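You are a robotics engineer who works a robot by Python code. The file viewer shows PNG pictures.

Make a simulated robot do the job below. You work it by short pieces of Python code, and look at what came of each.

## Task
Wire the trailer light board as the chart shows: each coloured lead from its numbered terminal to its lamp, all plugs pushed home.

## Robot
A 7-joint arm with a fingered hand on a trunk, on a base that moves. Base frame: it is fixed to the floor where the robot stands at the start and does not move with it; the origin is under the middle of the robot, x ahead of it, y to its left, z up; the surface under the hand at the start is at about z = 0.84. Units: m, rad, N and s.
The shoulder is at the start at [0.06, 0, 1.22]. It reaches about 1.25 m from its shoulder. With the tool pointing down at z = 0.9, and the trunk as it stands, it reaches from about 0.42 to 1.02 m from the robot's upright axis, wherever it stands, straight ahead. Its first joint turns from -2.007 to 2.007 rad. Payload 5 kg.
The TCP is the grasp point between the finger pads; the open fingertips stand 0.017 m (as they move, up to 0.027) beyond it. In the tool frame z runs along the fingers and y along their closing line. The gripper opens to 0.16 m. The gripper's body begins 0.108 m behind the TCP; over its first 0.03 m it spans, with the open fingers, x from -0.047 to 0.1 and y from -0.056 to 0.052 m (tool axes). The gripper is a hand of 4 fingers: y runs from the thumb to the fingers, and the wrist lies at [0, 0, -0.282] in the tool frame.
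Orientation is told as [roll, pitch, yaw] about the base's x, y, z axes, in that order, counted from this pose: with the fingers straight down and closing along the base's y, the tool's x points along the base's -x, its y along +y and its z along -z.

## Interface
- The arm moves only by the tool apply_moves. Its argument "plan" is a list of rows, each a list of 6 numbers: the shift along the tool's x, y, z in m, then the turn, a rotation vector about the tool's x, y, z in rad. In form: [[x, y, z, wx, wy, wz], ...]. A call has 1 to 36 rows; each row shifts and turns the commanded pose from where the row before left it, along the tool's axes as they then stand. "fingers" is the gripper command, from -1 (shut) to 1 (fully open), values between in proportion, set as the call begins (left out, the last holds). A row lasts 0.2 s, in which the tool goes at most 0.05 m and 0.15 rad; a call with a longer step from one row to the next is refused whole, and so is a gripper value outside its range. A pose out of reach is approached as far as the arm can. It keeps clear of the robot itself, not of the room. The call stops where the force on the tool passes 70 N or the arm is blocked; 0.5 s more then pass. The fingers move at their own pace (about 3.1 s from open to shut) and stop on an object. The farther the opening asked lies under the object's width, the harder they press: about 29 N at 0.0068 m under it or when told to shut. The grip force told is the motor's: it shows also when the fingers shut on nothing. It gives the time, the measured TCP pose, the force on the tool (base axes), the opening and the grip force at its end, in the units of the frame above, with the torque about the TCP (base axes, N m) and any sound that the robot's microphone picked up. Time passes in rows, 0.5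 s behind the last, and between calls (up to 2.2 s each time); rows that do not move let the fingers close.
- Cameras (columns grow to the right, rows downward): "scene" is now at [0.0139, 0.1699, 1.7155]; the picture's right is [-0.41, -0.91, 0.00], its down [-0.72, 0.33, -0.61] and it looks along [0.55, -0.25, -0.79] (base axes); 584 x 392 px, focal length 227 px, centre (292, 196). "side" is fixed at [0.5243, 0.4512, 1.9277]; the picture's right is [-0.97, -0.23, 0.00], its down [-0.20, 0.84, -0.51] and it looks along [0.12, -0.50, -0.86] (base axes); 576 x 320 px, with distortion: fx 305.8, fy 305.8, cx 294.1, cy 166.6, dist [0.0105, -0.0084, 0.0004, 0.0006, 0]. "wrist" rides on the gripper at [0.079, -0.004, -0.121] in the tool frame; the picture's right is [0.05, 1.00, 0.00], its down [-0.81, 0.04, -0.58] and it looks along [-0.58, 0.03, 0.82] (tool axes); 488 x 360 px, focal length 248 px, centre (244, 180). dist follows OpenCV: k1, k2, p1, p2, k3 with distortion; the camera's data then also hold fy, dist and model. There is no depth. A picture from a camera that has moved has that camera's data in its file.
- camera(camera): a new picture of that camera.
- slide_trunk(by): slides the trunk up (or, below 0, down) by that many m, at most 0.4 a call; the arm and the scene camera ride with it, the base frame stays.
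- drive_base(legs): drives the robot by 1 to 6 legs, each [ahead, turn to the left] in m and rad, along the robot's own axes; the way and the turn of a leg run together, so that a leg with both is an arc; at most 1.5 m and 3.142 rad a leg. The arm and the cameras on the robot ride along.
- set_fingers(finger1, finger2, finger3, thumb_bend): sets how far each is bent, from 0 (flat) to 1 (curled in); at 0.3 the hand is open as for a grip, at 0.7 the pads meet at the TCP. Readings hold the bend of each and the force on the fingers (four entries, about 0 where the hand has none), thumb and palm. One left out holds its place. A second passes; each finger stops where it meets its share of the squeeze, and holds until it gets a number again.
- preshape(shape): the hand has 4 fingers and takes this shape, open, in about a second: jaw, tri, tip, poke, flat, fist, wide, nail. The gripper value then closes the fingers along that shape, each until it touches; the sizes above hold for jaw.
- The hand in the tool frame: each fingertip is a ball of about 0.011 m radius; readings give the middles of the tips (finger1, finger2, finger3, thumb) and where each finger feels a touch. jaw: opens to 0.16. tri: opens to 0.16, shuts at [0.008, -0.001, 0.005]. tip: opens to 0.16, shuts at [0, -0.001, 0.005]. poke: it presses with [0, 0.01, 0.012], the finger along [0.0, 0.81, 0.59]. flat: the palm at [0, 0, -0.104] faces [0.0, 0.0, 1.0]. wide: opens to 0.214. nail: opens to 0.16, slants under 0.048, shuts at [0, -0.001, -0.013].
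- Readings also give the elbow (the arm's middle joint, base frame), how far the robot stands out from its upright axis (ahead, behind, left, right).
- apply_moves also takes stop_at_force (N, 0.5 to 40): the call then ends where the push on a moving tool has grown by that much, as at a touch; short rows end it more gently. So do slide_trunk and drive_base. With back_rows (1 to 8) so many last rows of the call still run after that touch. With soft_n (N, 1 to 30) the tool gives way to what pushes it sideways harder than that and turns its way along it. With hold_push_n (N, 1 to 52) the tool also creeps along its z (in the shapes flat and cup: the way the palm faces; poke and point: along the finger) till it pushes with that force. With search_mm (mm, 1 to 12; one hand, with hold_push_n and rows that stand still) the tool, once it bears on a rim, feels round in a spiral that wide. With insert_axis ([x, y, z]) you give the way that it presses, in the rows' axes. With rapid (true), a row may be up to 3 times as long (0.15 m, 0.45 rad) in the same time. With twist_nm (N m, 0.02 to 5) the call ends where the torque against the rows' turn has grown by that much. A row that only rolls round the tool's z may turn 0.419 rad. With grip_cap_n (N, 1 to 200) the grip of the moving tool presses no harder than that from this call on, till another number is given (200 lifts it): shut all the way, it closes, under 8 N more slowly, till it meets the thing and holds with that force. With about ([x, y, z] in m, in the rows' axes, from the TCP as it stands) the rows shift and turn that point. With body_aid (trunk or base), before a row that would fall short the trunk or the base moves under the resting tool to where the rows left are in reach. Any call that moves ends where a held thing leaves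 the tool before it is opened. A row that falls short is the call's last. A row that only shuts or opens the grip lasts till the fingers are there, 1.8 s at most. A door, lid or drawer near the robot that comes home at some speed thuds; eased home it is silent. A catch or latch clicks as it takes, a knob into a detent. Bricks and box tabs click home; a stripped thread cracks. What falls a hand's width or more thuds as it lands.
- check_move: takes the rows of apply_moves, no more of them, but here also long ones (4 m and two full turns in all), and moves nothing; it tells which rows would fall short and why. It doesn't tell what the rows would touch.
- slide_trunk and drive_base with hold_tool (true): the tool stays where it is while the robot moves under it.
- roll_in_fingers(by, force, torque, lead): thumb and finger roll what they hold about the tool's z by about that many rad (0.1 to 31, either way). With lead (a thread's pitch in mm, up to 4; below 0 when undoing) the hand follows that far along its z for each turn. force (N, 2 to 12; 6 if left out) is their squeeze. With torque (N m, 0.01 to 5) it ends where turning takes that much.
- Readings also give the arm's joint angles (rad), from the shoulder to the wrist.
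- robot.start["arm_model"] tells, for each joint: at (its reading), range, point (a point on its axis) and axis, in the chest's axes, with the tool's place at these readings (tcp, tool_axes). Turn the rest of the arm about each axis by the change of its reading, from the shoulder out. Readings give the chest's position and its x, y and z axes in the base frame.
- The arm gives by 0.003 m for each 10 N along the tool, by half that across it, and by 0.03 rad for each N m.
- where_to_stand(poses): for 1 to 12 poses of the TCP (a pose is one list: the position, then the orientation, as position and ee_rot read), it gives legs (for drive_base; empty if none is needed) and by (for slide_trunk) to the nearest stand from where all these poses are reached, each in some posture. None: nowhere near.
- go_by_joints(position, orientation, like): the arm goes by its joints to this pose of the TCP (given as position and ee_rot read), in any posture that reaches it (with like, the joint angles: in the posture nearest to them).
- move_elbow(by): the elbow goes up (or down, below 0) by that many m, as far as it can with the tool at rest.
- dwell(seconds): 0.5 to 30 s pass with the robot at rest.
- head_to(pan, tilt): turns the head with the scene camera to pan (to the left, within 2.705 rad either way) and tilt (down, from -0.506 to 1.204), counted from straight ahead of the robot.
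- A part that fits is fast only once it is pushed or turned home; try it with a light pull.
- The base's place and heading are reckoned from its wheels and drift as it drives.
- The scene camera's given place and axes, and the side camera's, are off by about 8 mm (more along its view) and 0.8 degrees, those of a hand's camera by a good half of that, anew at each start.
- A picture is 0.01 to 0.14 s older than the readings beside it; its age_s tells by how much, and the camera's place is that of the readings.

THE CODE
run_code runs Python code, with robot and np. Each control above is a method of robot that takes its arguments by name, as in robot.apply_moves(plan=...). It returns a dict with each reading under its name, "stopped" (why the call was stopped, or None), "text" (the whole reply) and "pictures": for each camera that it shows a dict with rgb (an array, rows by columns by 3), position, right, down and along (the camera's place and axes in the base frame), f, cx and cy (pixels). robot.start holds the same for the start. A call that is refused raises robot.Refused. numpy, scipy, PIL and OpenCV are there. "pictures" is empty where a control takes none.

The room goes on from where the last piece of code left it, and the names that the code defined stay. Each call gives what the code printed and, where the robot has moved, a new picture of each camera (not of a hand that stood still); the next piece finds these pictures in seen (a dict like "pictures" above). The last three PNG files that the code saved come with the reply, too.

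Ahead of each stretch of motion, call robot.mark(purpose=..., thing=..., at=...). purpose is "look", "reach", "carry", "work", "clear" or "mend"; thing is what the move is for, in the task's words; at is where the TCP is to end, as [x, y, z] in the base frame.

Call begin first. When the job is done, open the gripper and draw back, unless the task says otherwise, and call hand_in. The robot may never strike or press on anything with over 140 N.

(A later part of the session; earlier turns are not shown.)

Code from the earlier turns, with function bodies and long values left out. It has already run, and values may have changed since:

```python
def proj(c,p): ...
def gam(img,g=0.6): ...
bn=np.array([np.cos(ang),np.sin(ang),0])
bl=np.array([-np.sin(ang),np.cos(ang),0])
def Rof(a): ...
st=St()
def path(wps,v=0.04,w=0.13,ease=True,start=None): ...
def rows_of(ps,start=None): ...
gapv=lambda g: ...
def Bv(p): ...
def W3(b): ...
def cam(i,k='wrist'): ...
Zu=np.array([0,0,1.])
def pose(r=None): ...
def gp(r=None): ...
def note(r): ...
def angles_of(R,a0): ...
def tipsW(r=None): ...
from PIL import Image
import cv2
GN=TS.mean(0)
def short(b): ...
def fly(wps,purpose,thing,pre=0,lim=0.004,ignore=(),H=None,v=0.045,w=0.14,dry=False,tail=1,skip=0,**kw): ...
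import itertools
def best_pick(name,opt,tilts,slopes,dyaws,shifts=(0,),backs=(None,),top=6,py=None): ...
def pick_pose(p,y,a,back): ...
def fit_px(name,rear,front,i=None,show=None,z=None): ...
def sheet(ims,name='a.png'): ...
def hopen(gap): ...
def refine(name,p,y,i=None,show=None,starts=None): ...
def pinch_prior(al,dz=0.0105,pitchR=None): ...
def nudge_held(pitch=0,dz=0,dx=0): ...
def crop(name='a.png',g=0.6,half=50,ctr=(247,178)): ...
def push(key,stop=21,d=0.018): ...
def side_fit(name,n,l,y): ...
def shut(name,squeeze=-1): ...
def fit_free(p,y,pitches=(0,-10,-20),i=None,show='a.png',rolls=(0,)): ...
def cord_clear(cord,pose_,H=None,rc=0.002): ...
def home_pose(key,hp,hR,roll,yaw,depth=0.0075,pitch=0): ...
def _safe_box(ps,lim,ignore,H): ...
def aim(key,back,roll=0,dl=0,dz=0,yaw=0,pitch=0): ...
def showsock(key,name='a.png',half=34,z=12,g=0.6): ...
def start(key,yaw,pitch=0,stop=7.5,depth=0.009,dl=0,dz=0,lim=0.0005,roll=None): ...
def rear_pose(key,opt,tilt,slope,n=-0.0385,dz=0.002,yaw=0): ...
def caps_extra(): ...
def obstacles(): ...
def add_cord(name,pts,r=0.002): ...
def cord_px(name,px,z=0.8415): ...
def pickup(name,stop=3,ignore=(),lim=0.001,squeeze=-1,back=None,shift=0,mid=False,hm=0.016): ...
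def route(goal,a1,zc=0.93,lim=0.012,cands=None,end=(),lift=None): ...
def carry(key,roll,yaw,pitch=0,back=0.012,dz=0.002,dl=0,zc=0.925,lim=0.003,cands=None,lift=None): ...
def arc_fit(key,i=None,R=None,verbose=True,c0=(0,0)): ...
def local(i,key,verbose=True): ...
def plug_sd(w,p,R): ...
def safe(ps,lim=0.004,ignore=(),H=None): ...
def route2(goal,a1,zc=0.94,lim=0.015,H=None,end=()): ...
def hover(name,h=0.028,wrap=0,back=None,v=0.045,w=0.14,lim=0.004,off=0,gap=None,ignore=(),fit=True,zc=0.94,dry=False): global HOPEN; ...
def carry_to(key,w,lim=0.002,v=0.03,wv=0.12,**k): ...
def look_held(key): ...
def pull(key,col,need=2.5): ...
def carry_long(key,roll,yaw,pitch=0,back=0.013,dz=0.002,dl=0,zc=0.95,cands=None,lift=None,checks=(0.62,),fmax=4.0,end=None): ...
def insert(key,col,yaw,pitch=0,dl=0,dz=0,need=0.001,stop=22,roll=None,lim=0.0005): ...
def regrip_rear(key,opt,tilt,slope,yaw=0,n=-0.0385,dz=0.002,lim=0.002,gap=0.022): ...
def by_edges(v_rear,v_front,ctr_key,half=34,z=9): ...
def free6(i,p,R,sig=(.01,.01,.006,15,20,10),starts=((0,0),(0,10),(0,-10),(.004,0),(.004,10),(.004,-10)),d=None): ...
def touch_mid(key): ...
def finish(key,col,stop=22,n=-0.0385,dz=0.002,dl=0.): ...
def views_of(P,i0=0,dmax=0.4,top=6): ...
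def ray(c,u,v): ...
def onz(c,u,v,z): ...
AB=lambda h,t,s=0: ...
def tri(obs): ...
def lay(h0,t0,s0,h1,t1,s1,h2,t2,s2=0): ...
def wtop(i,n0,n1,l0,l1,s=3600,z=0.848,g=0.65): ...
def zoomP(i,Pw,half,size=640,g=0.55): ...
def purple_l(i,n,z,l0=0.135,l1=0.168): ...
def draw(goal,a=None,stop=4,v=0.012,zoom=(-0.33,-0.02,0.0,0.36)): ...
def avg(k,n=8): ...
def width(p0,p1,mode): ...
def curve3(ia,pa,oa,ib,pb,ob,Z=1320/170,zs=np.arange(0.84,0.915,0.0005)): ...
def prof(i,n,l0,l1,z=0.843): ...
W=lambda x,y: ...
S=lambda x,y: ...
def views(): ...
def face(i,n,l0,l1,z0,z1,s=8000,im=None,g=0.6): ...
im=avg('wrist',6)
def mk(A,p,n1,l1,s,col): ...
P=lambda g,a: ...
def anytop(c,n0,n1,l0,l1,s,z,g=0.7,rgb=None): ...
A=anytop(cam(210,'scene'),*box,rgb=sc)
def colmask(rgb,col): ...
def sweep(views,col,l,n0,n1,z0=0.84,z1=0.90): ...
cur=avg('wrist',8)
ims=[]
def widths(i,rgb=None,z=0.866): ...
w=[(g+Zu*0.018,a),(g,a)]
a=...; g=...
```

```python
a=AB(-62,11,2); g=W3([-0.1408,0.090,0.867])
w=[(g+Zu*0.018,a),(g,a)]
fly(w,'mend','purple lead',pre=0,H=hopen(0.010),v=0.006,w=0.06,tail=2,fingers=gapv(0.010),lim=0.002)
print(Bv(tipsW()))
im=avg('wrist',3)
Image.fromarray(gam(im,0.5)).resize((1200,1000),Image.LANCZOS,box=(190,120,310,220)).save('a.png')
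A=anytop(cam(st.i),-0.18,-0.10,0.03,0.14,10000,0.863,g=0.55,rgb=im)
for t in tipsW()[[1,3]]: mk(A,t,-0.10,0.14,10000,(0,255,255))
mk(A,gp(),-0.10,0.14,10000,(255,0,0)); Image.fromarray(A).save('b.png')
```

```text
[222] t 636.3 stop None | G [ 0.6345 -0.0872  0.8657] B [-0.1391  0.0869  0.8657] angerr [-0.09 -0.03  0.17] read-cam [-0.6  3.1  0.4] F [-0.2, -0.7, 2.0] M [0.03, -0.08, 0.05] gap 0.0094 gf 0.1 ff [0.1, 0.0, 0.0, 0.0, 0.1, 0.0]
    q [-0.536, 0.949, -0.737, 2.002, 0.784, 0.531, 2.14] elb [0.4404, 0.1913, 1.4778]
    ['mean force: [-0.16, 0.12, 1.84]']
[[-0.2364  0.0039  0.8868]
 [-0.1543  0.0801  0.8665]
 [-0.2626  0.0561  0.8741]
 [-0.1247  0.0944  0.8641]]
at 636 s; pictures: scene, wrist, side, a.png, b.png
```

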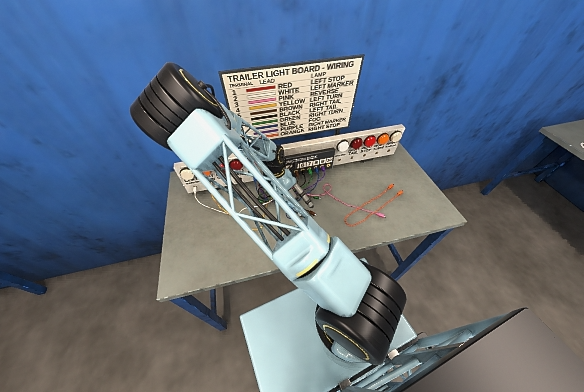

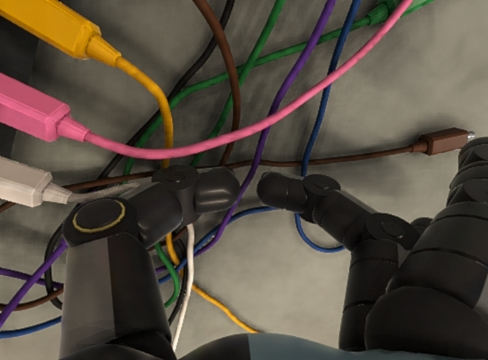

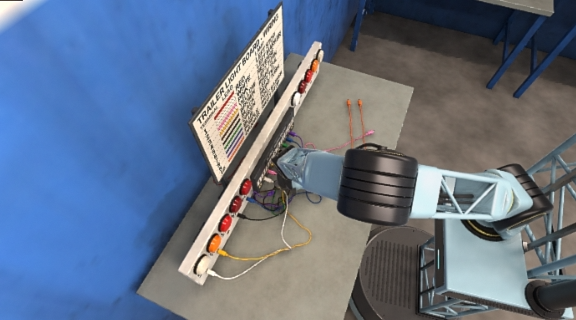

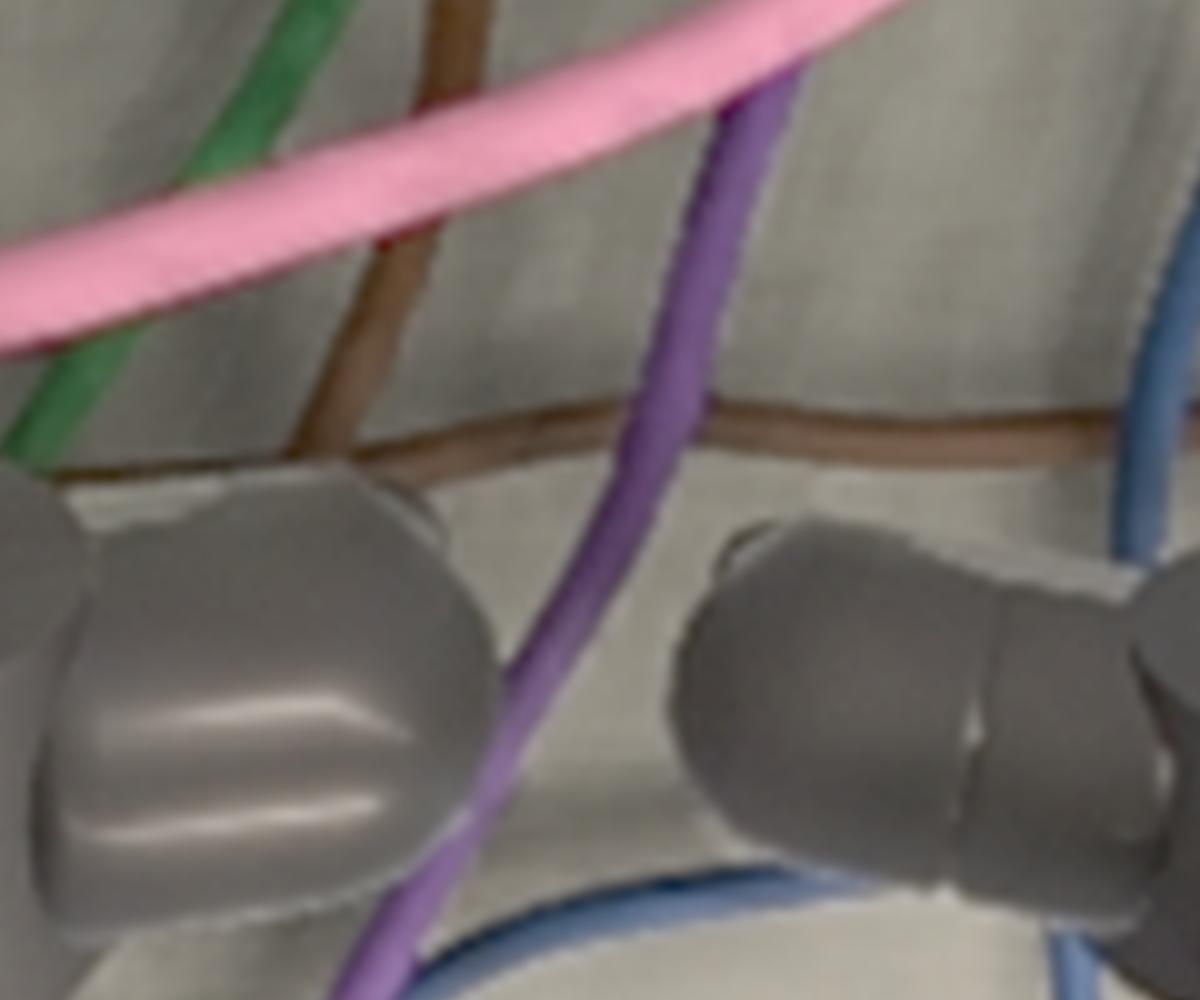

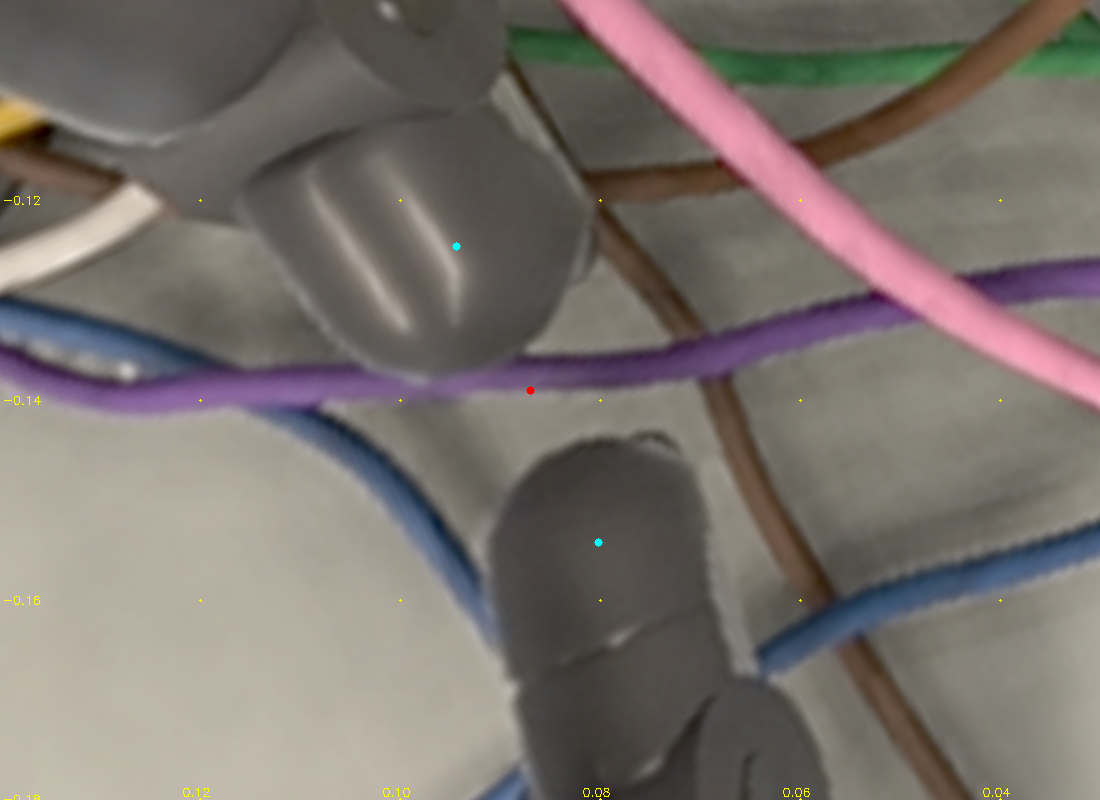

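```python
g=gp(); a0=st.a.copy(); a1=AB(-62,6,0); a2=AB(-66,8,4)
ps=[P(g-Zu*0.0022*j+bn*0.0002*j,a0+(a1-a0)*j/3) for j in (1,2,3)]
r=robot.apply_moves(plan=rows_of(ps)+[[0.]*6],stop_at_force=4); st.a=a1; note(r); print(Bv(tipsW()))
Image.fromarray(gam(cam(st.i)['rgb'],0.5)).resize((1200,1000),Image.LANCZOS,box=(190,120,310,220)).save('b.png')
g=gp()
ps=[P(g-Zu*0.0003,a1),P(g-Zu*0.0006,a1),P(g-Zu*0.0004,a1),P(g+Zu*0.001,a1)]
for j,(dz,dn,dl) in enumerate([(0.005,0,0),(0.011,-0.001,0),(0.018,-0.003,-0.001),(0.025,-0.005,-0.002),(0.031,-0.008,-0.004),(0.035,-0.010,-0.006)]):
    f=(j+1)/6; ps.append(P(g+Zu*dz+bn*dn+bl*dl,a1*(1-f)+a2*f))
robot.mark(purpose='carry',thing='purple lead',at=[float(x) for x in ps[-1][0]])
r=robot.apply_moves(plan=rows_of(ps)+[[0.]*6],fingers=-1); st.a=a2; note(r)
Image.fromarray(gam(cam(st.i)['rgb'],0.5)).resize((1400,1100),Image.LANCZOS,box=(110,70,390,290)).save('a.png')
```

```text
[223] t 637.6 stop None | G [ 0.6353 -0.0855  0.8585] B [-0.1385  0.0888  0.8585] angerr [-0.16 -0.07 -0.14] read-cam [-0.5  1.   0.3] F [0.2, 0.1, 2.3] M [0.02, -0.1, 0.0] gap 0.01 gf 0.0 ff [0.0, 0.1, 0.0, 0.0, 0.1, 0.0]
    q [-0.44, 0.92, -0.661, 1.998, 0.829, 0.538, 2.059] elb [0.4483, 0.1557, 1.4927]
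[[-0.2362  0.0048  0.8728]
 [-0.1537  0.082   0.8588]
 [-0.2622  0.0581  0.8652]
 [-0.1245  0.0956  0.8589]]
[224] t 640.4 stop None | G [ 0.6252 -0.0903  0.893 ] B [-0.1477  0.0823  0.893 ] angerr [0.08 0.26 0.07] read-cam [-1.   0.5  0.9] F [0.7, -0.1, 0.0] M [0.04, -0.04, 0.02] gap 0.0 gf 29.4 ff [0.1, 0.0, 0.1, 0.1, 0.1, 0.1]
    q [-0.536, 0.922, -0.785, 1.99, 0.74, 0.66, 2.203] elb [0.4341, 0.186, 1.4947]
at 640 s; pictures: scene, wrist, side, b.png, a.png
```

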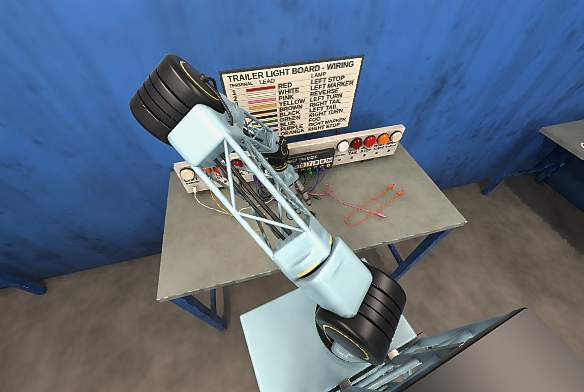

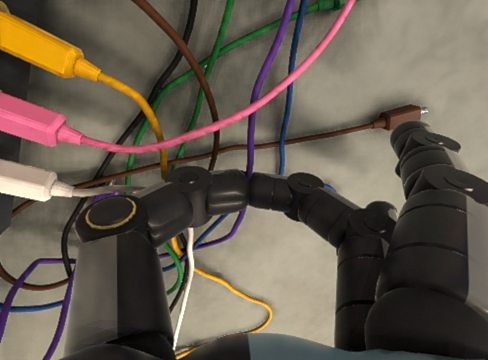

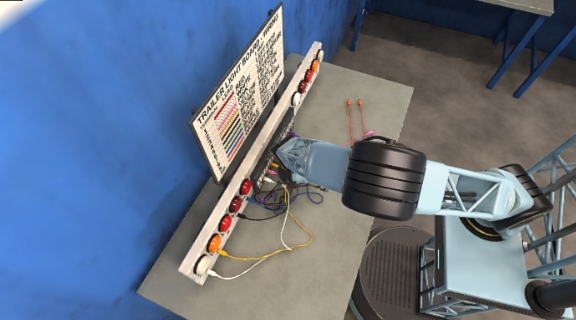

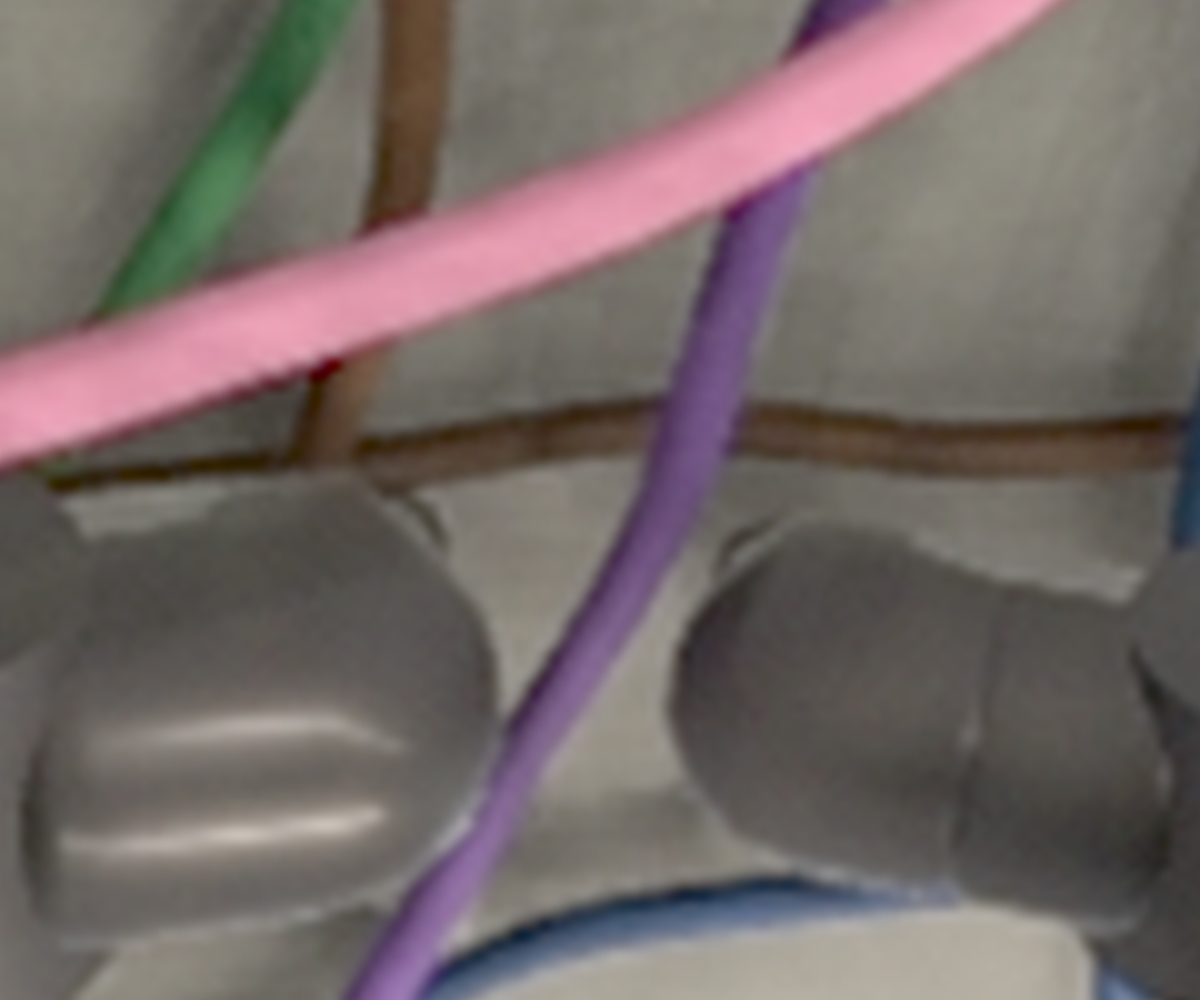

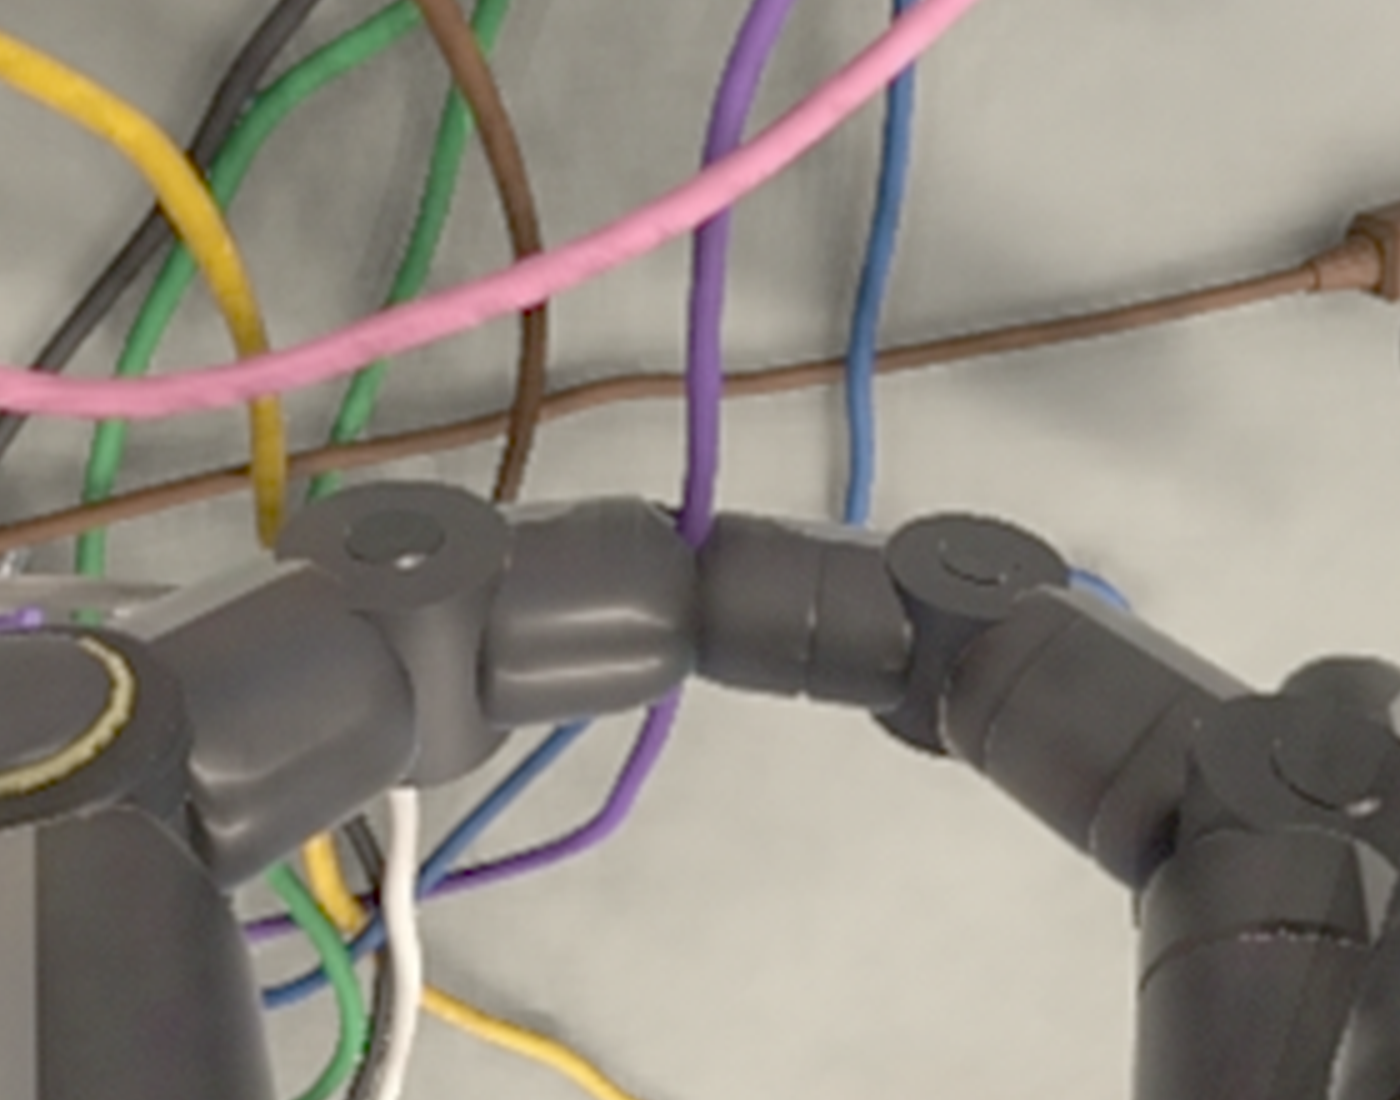

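```python
def draw2(goals,angs=None,stop=3,v=0.012,ctr=(-0.15,0.08)):
    angs=angs or [st.a]*len(goals); ps=path([(W3(g),a) for g,a in zip(goals,angs)],v,0.06,ease=False); bad=safe(ps,0.004)
    if bad: print('NOT MOVED',bad); raise SystemExit
    rows=rows_of(ps); t=robot.check_move(plan=rows[:36])['text']
    if not t.startswith('every row is in reach'): print(t); raise SystemExit
    robot.mark(purpose='carry',thing=st.thing,at=[float(x) for x in ps[-1][0]])
    r=robot.apply_moves(plan=rows+[[0.]*6],stop_at_force=stop); note(r); st.a=angles_of(pose()[1],angs[-1])
    Image.fromarray(gam(cam(st.i)['rgb'],0.6)).resize((1220,900),Image.BICUBIC,box=(60,90,430,359)).save('a.png')
    Image.fromarray(anytop(cam(st.i,'side'),ctr[0]-0.17,ctr[0]+0.17,ctr[1]-0.26,ctr[1]+0.26,2600,0.846,g=0.8)).save('b.png')
draw2([(-0.22,0.0,0.97)],[AB(-66,12,6)])
```

```text
[225] t 646.4 stop None | G [ 0.5381 -0.159   0.9695] B [-0.2218 -0.0003  0.9695] angerr [-4.33  0.84  0.02] read-cam [-0.7  1.6  0.1] F [1.3, 0.0, -0.7] M [0.04, 0.01, -0.04] gap 0.0 gf 29.0 ff [0.0, 0.1, 0.0, 0.0, 0.0, 0.0]
    q [-0.592, 0.768, -0.951, 2.192, 0.621, 0.604, 2.133] elb [0.3827, 0.1735, 1.5593]
at 646 s; pictures: scene, wrist, side, a.png, b.png
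```

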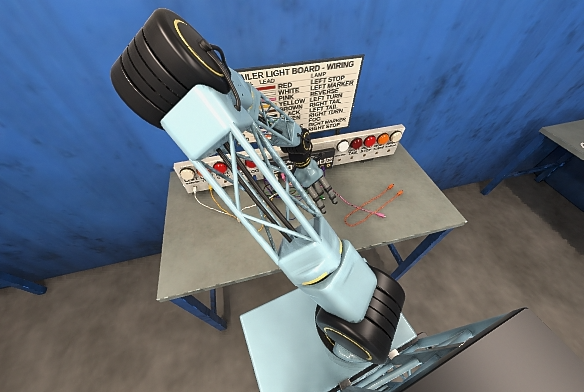

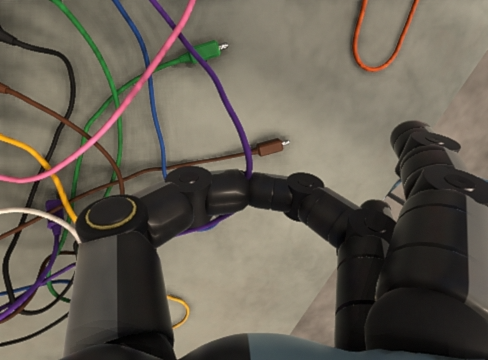

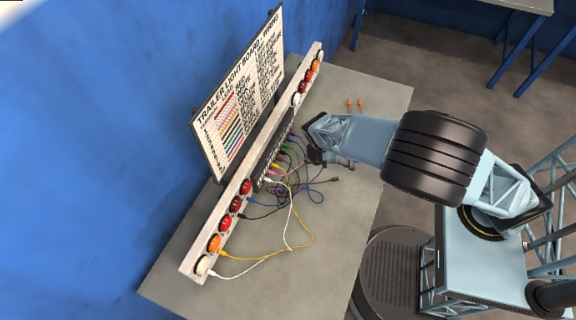

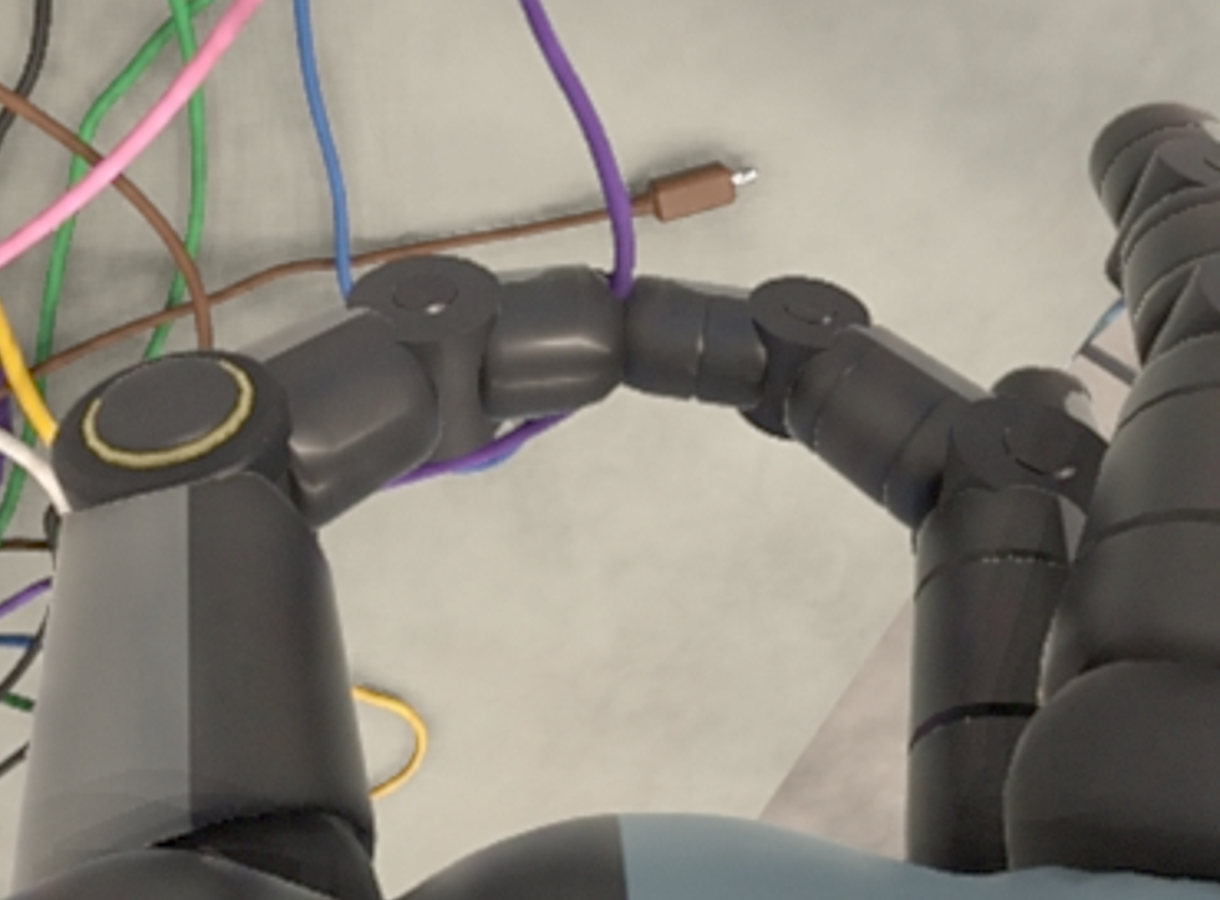

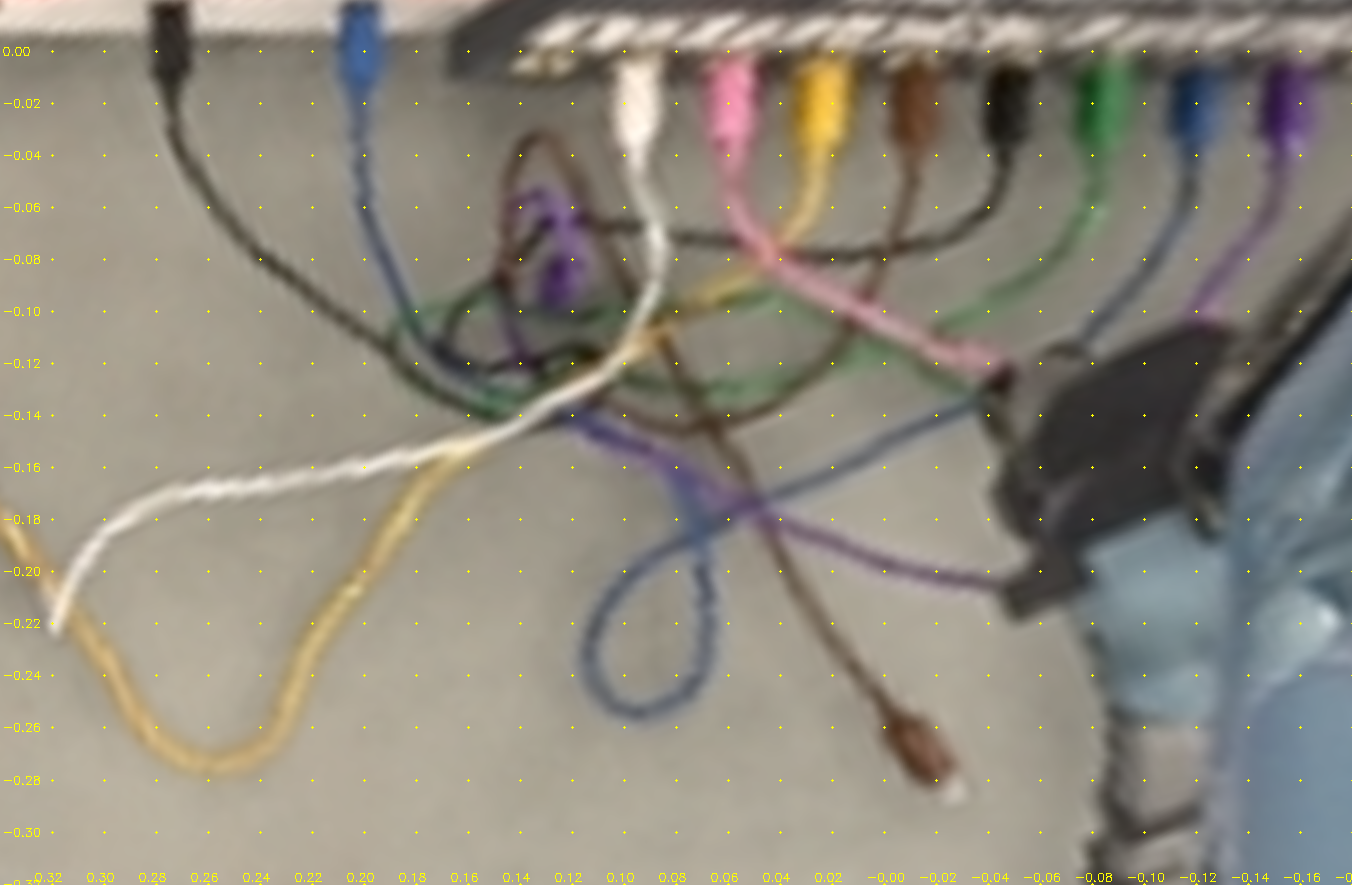

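```python
draw2([(-0.225,-0.10,1.035)],[AB(-66,14,8)])
```

```text
[226] t 651.6 stop None | G [ 0.5204 -0.2542  1.0364] B [-0.223  -0.0971  1.0364] angerr [-2.28  1.75  0.75] read-cam [-1.2  0.7 -1.9] F [1.4, 0.5, -0.5] M [-0.06, -0.02, 0.0] gap 0.0 gf 28.9 ff [0.0, 0.0, 0.0, 0.0, 0.0, 0.0]
    q [-0.513, 0.716, -1.084, 2.154, 0.49, 0.67, 2.037] elb [0.3749, 0.1298, 1.5818]
at 653 s; pictures: scene, wrist, side, a.png, b.png
```

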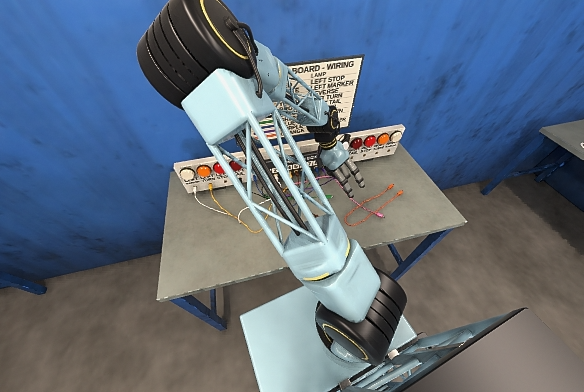

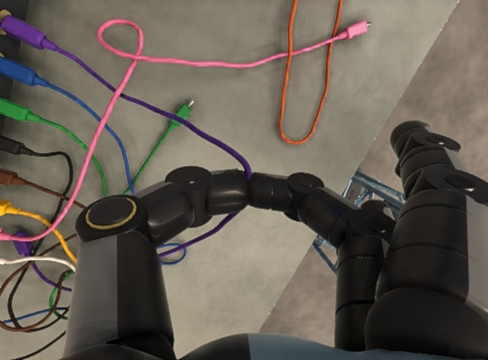

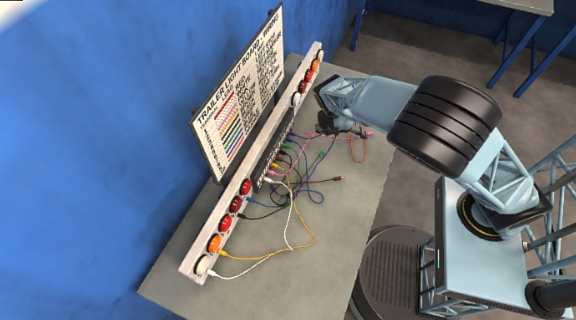

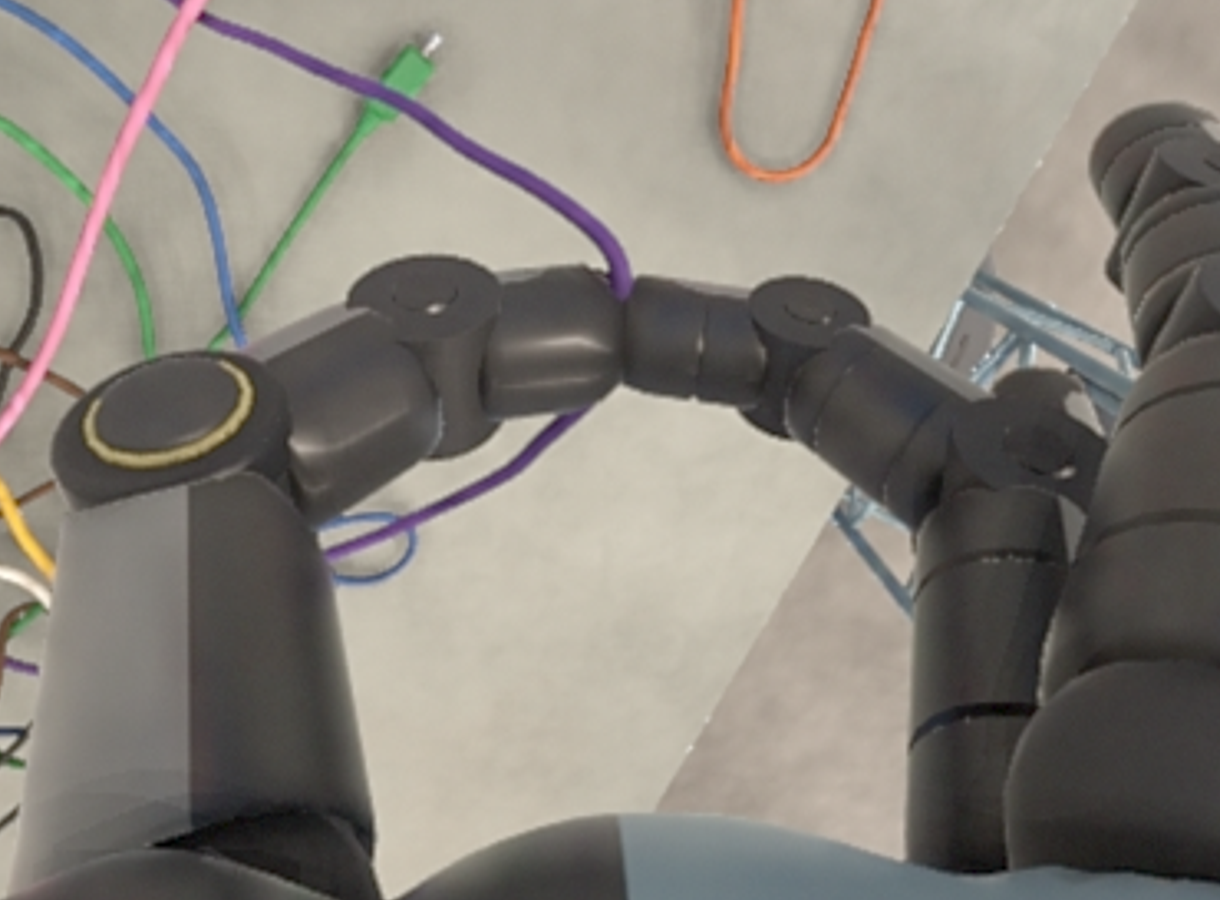

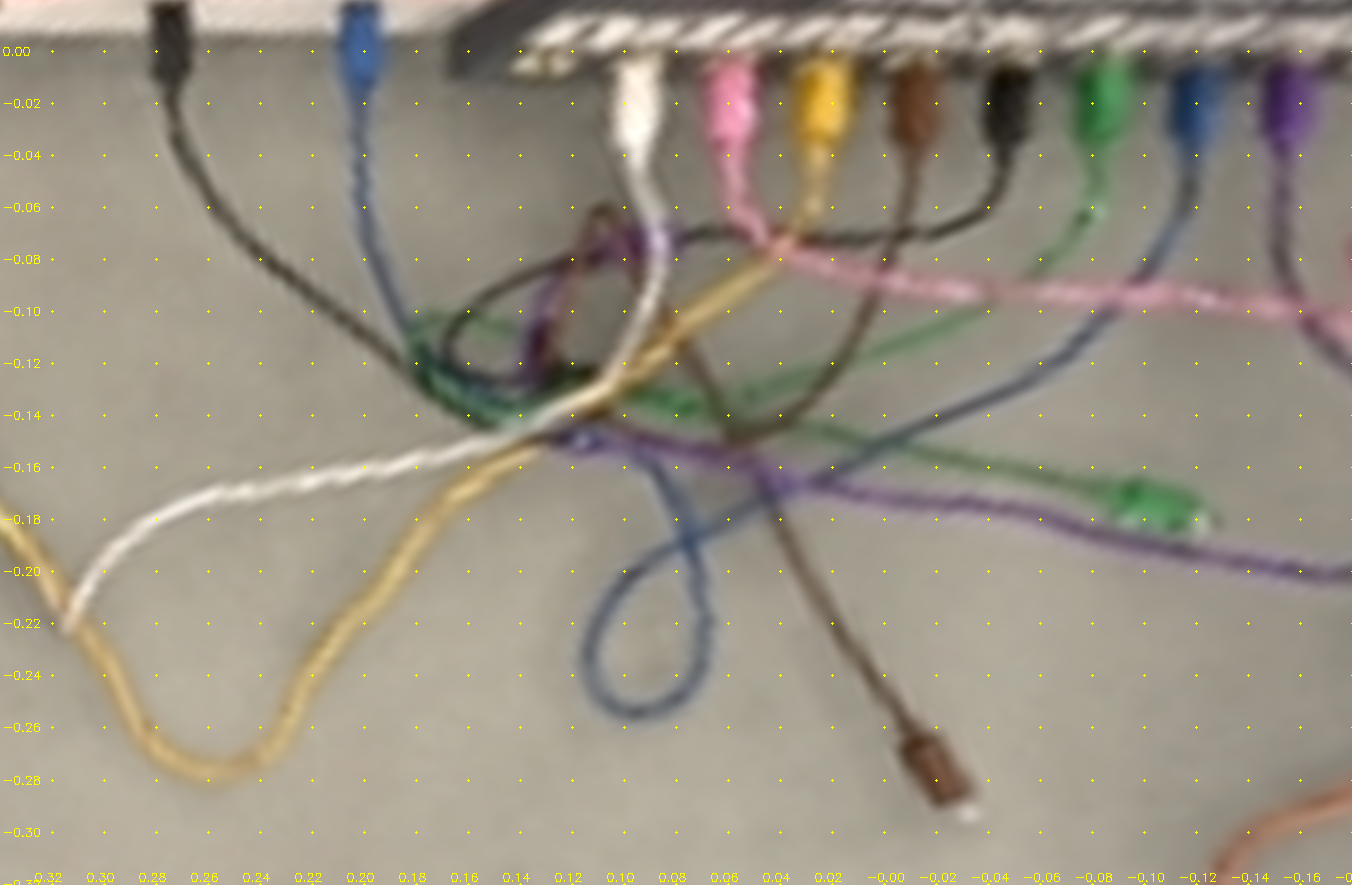

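```python
draw2([(-0.212,-0.15,1.048),(-0.19,-0.2,1.05)],[AB(-67,14,8),AB(-69,14,8)],v=0.01)
```

```text
[227] t 657.9 stop None | G [ 0.5332 -0.3638  1.0475] B [-0.1916 -0.2029  1.0475] angerr [ 0.   -0.26 -3.  ] read-cam [-0.6  0.6  0. ] F [0.6, 1.2, -1.5] M [-0.01, 0.04, 0.04] gap 0.0 gf 28.8 ff [0.1, 0.1, 0.0, 0.0, 0.0, 0.0]
    q [-0.274, 0.764, -1.051, 1.991, 0.497, 0.733, 1.944] elb [0.4181, 0.0645, 1.5645]
at 658 s; pictures: scene, wrist, side, a.png, b.png
```

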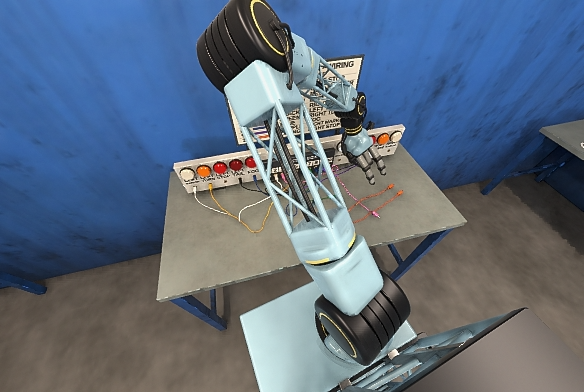

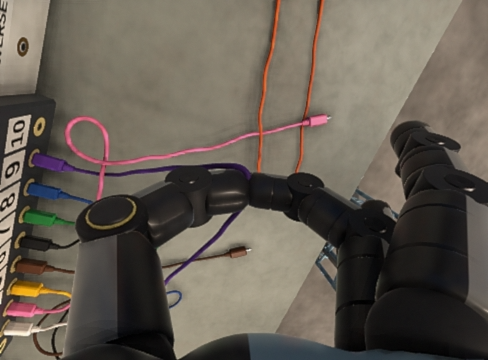

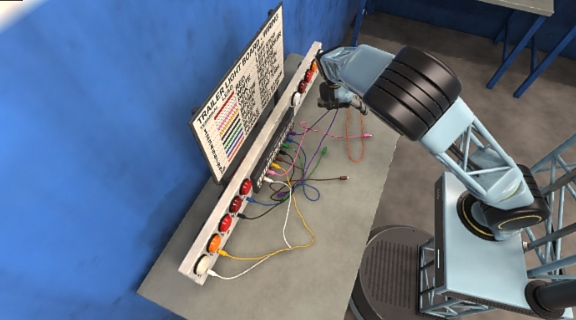

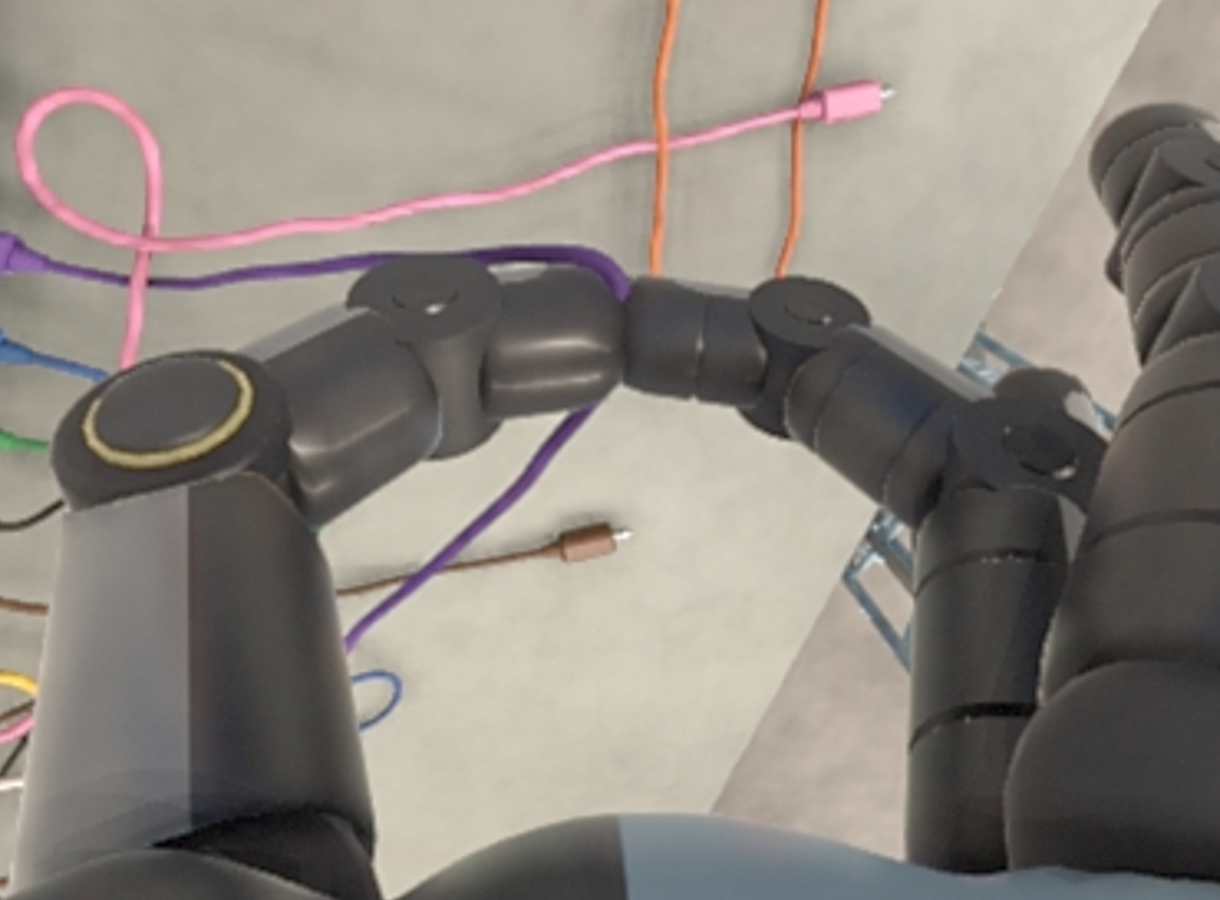

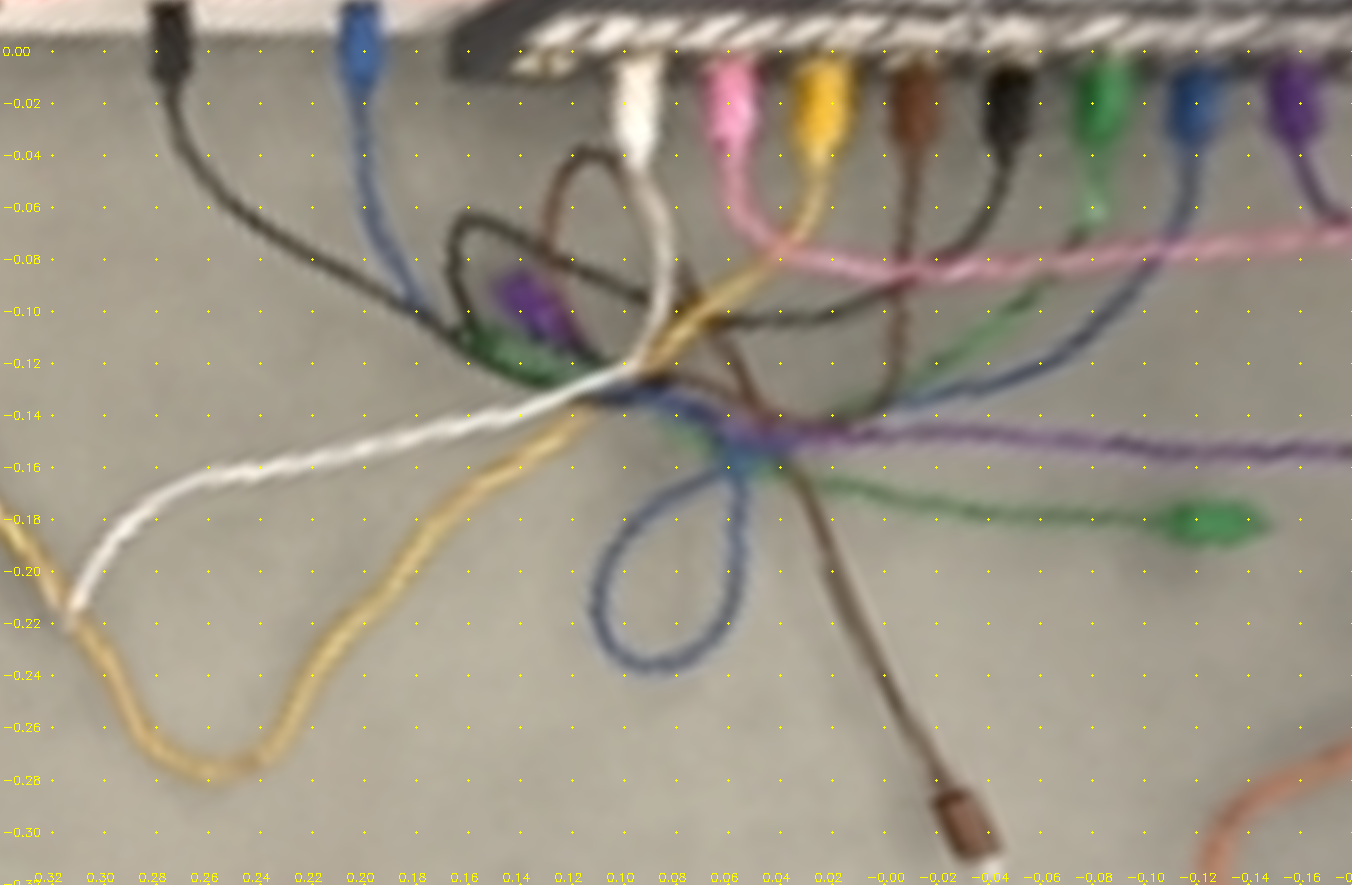

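```python
draw2([(-0.172,-0.245,1.033),(-0.15,-0.28,1.01)],[AB(-72,14,8),AB(-76,14,8)],v=0.008,stop=2.5)
```

```text
[228] t 661.9 stop stopped in row 11: the force on the tool changed by as much as was asked; the commanded pose now lies on the row's line, as far along as the tool got | G [ 0.5538 -0.4313  1.0218] B [-0.1598 -0.2659  1.0218] angerr [-0.35  0.23 -5.57] read-cam [-1.3  1.1 -1.1] F [0.7, 1.8, -1.9] M [0.02, 0.0, 0.05] gap 0.0 gf 28.8 ff [0.0, 0.0, 0.1, 0.0, 0.0, 0.0]
    q [-0.115, 0.881, -1.0, 1.834, 0.55, 0.789, 1.97] elb [0.4598, 0.0085, 1.5139]
    ["stopped in row 11: the force on the tool changed by as much as was asked; the commanded pose now lies on the row's line, as far along as the tool got"]
at 662 s; pictures: scene, wrist, side, a.png, b.png
```

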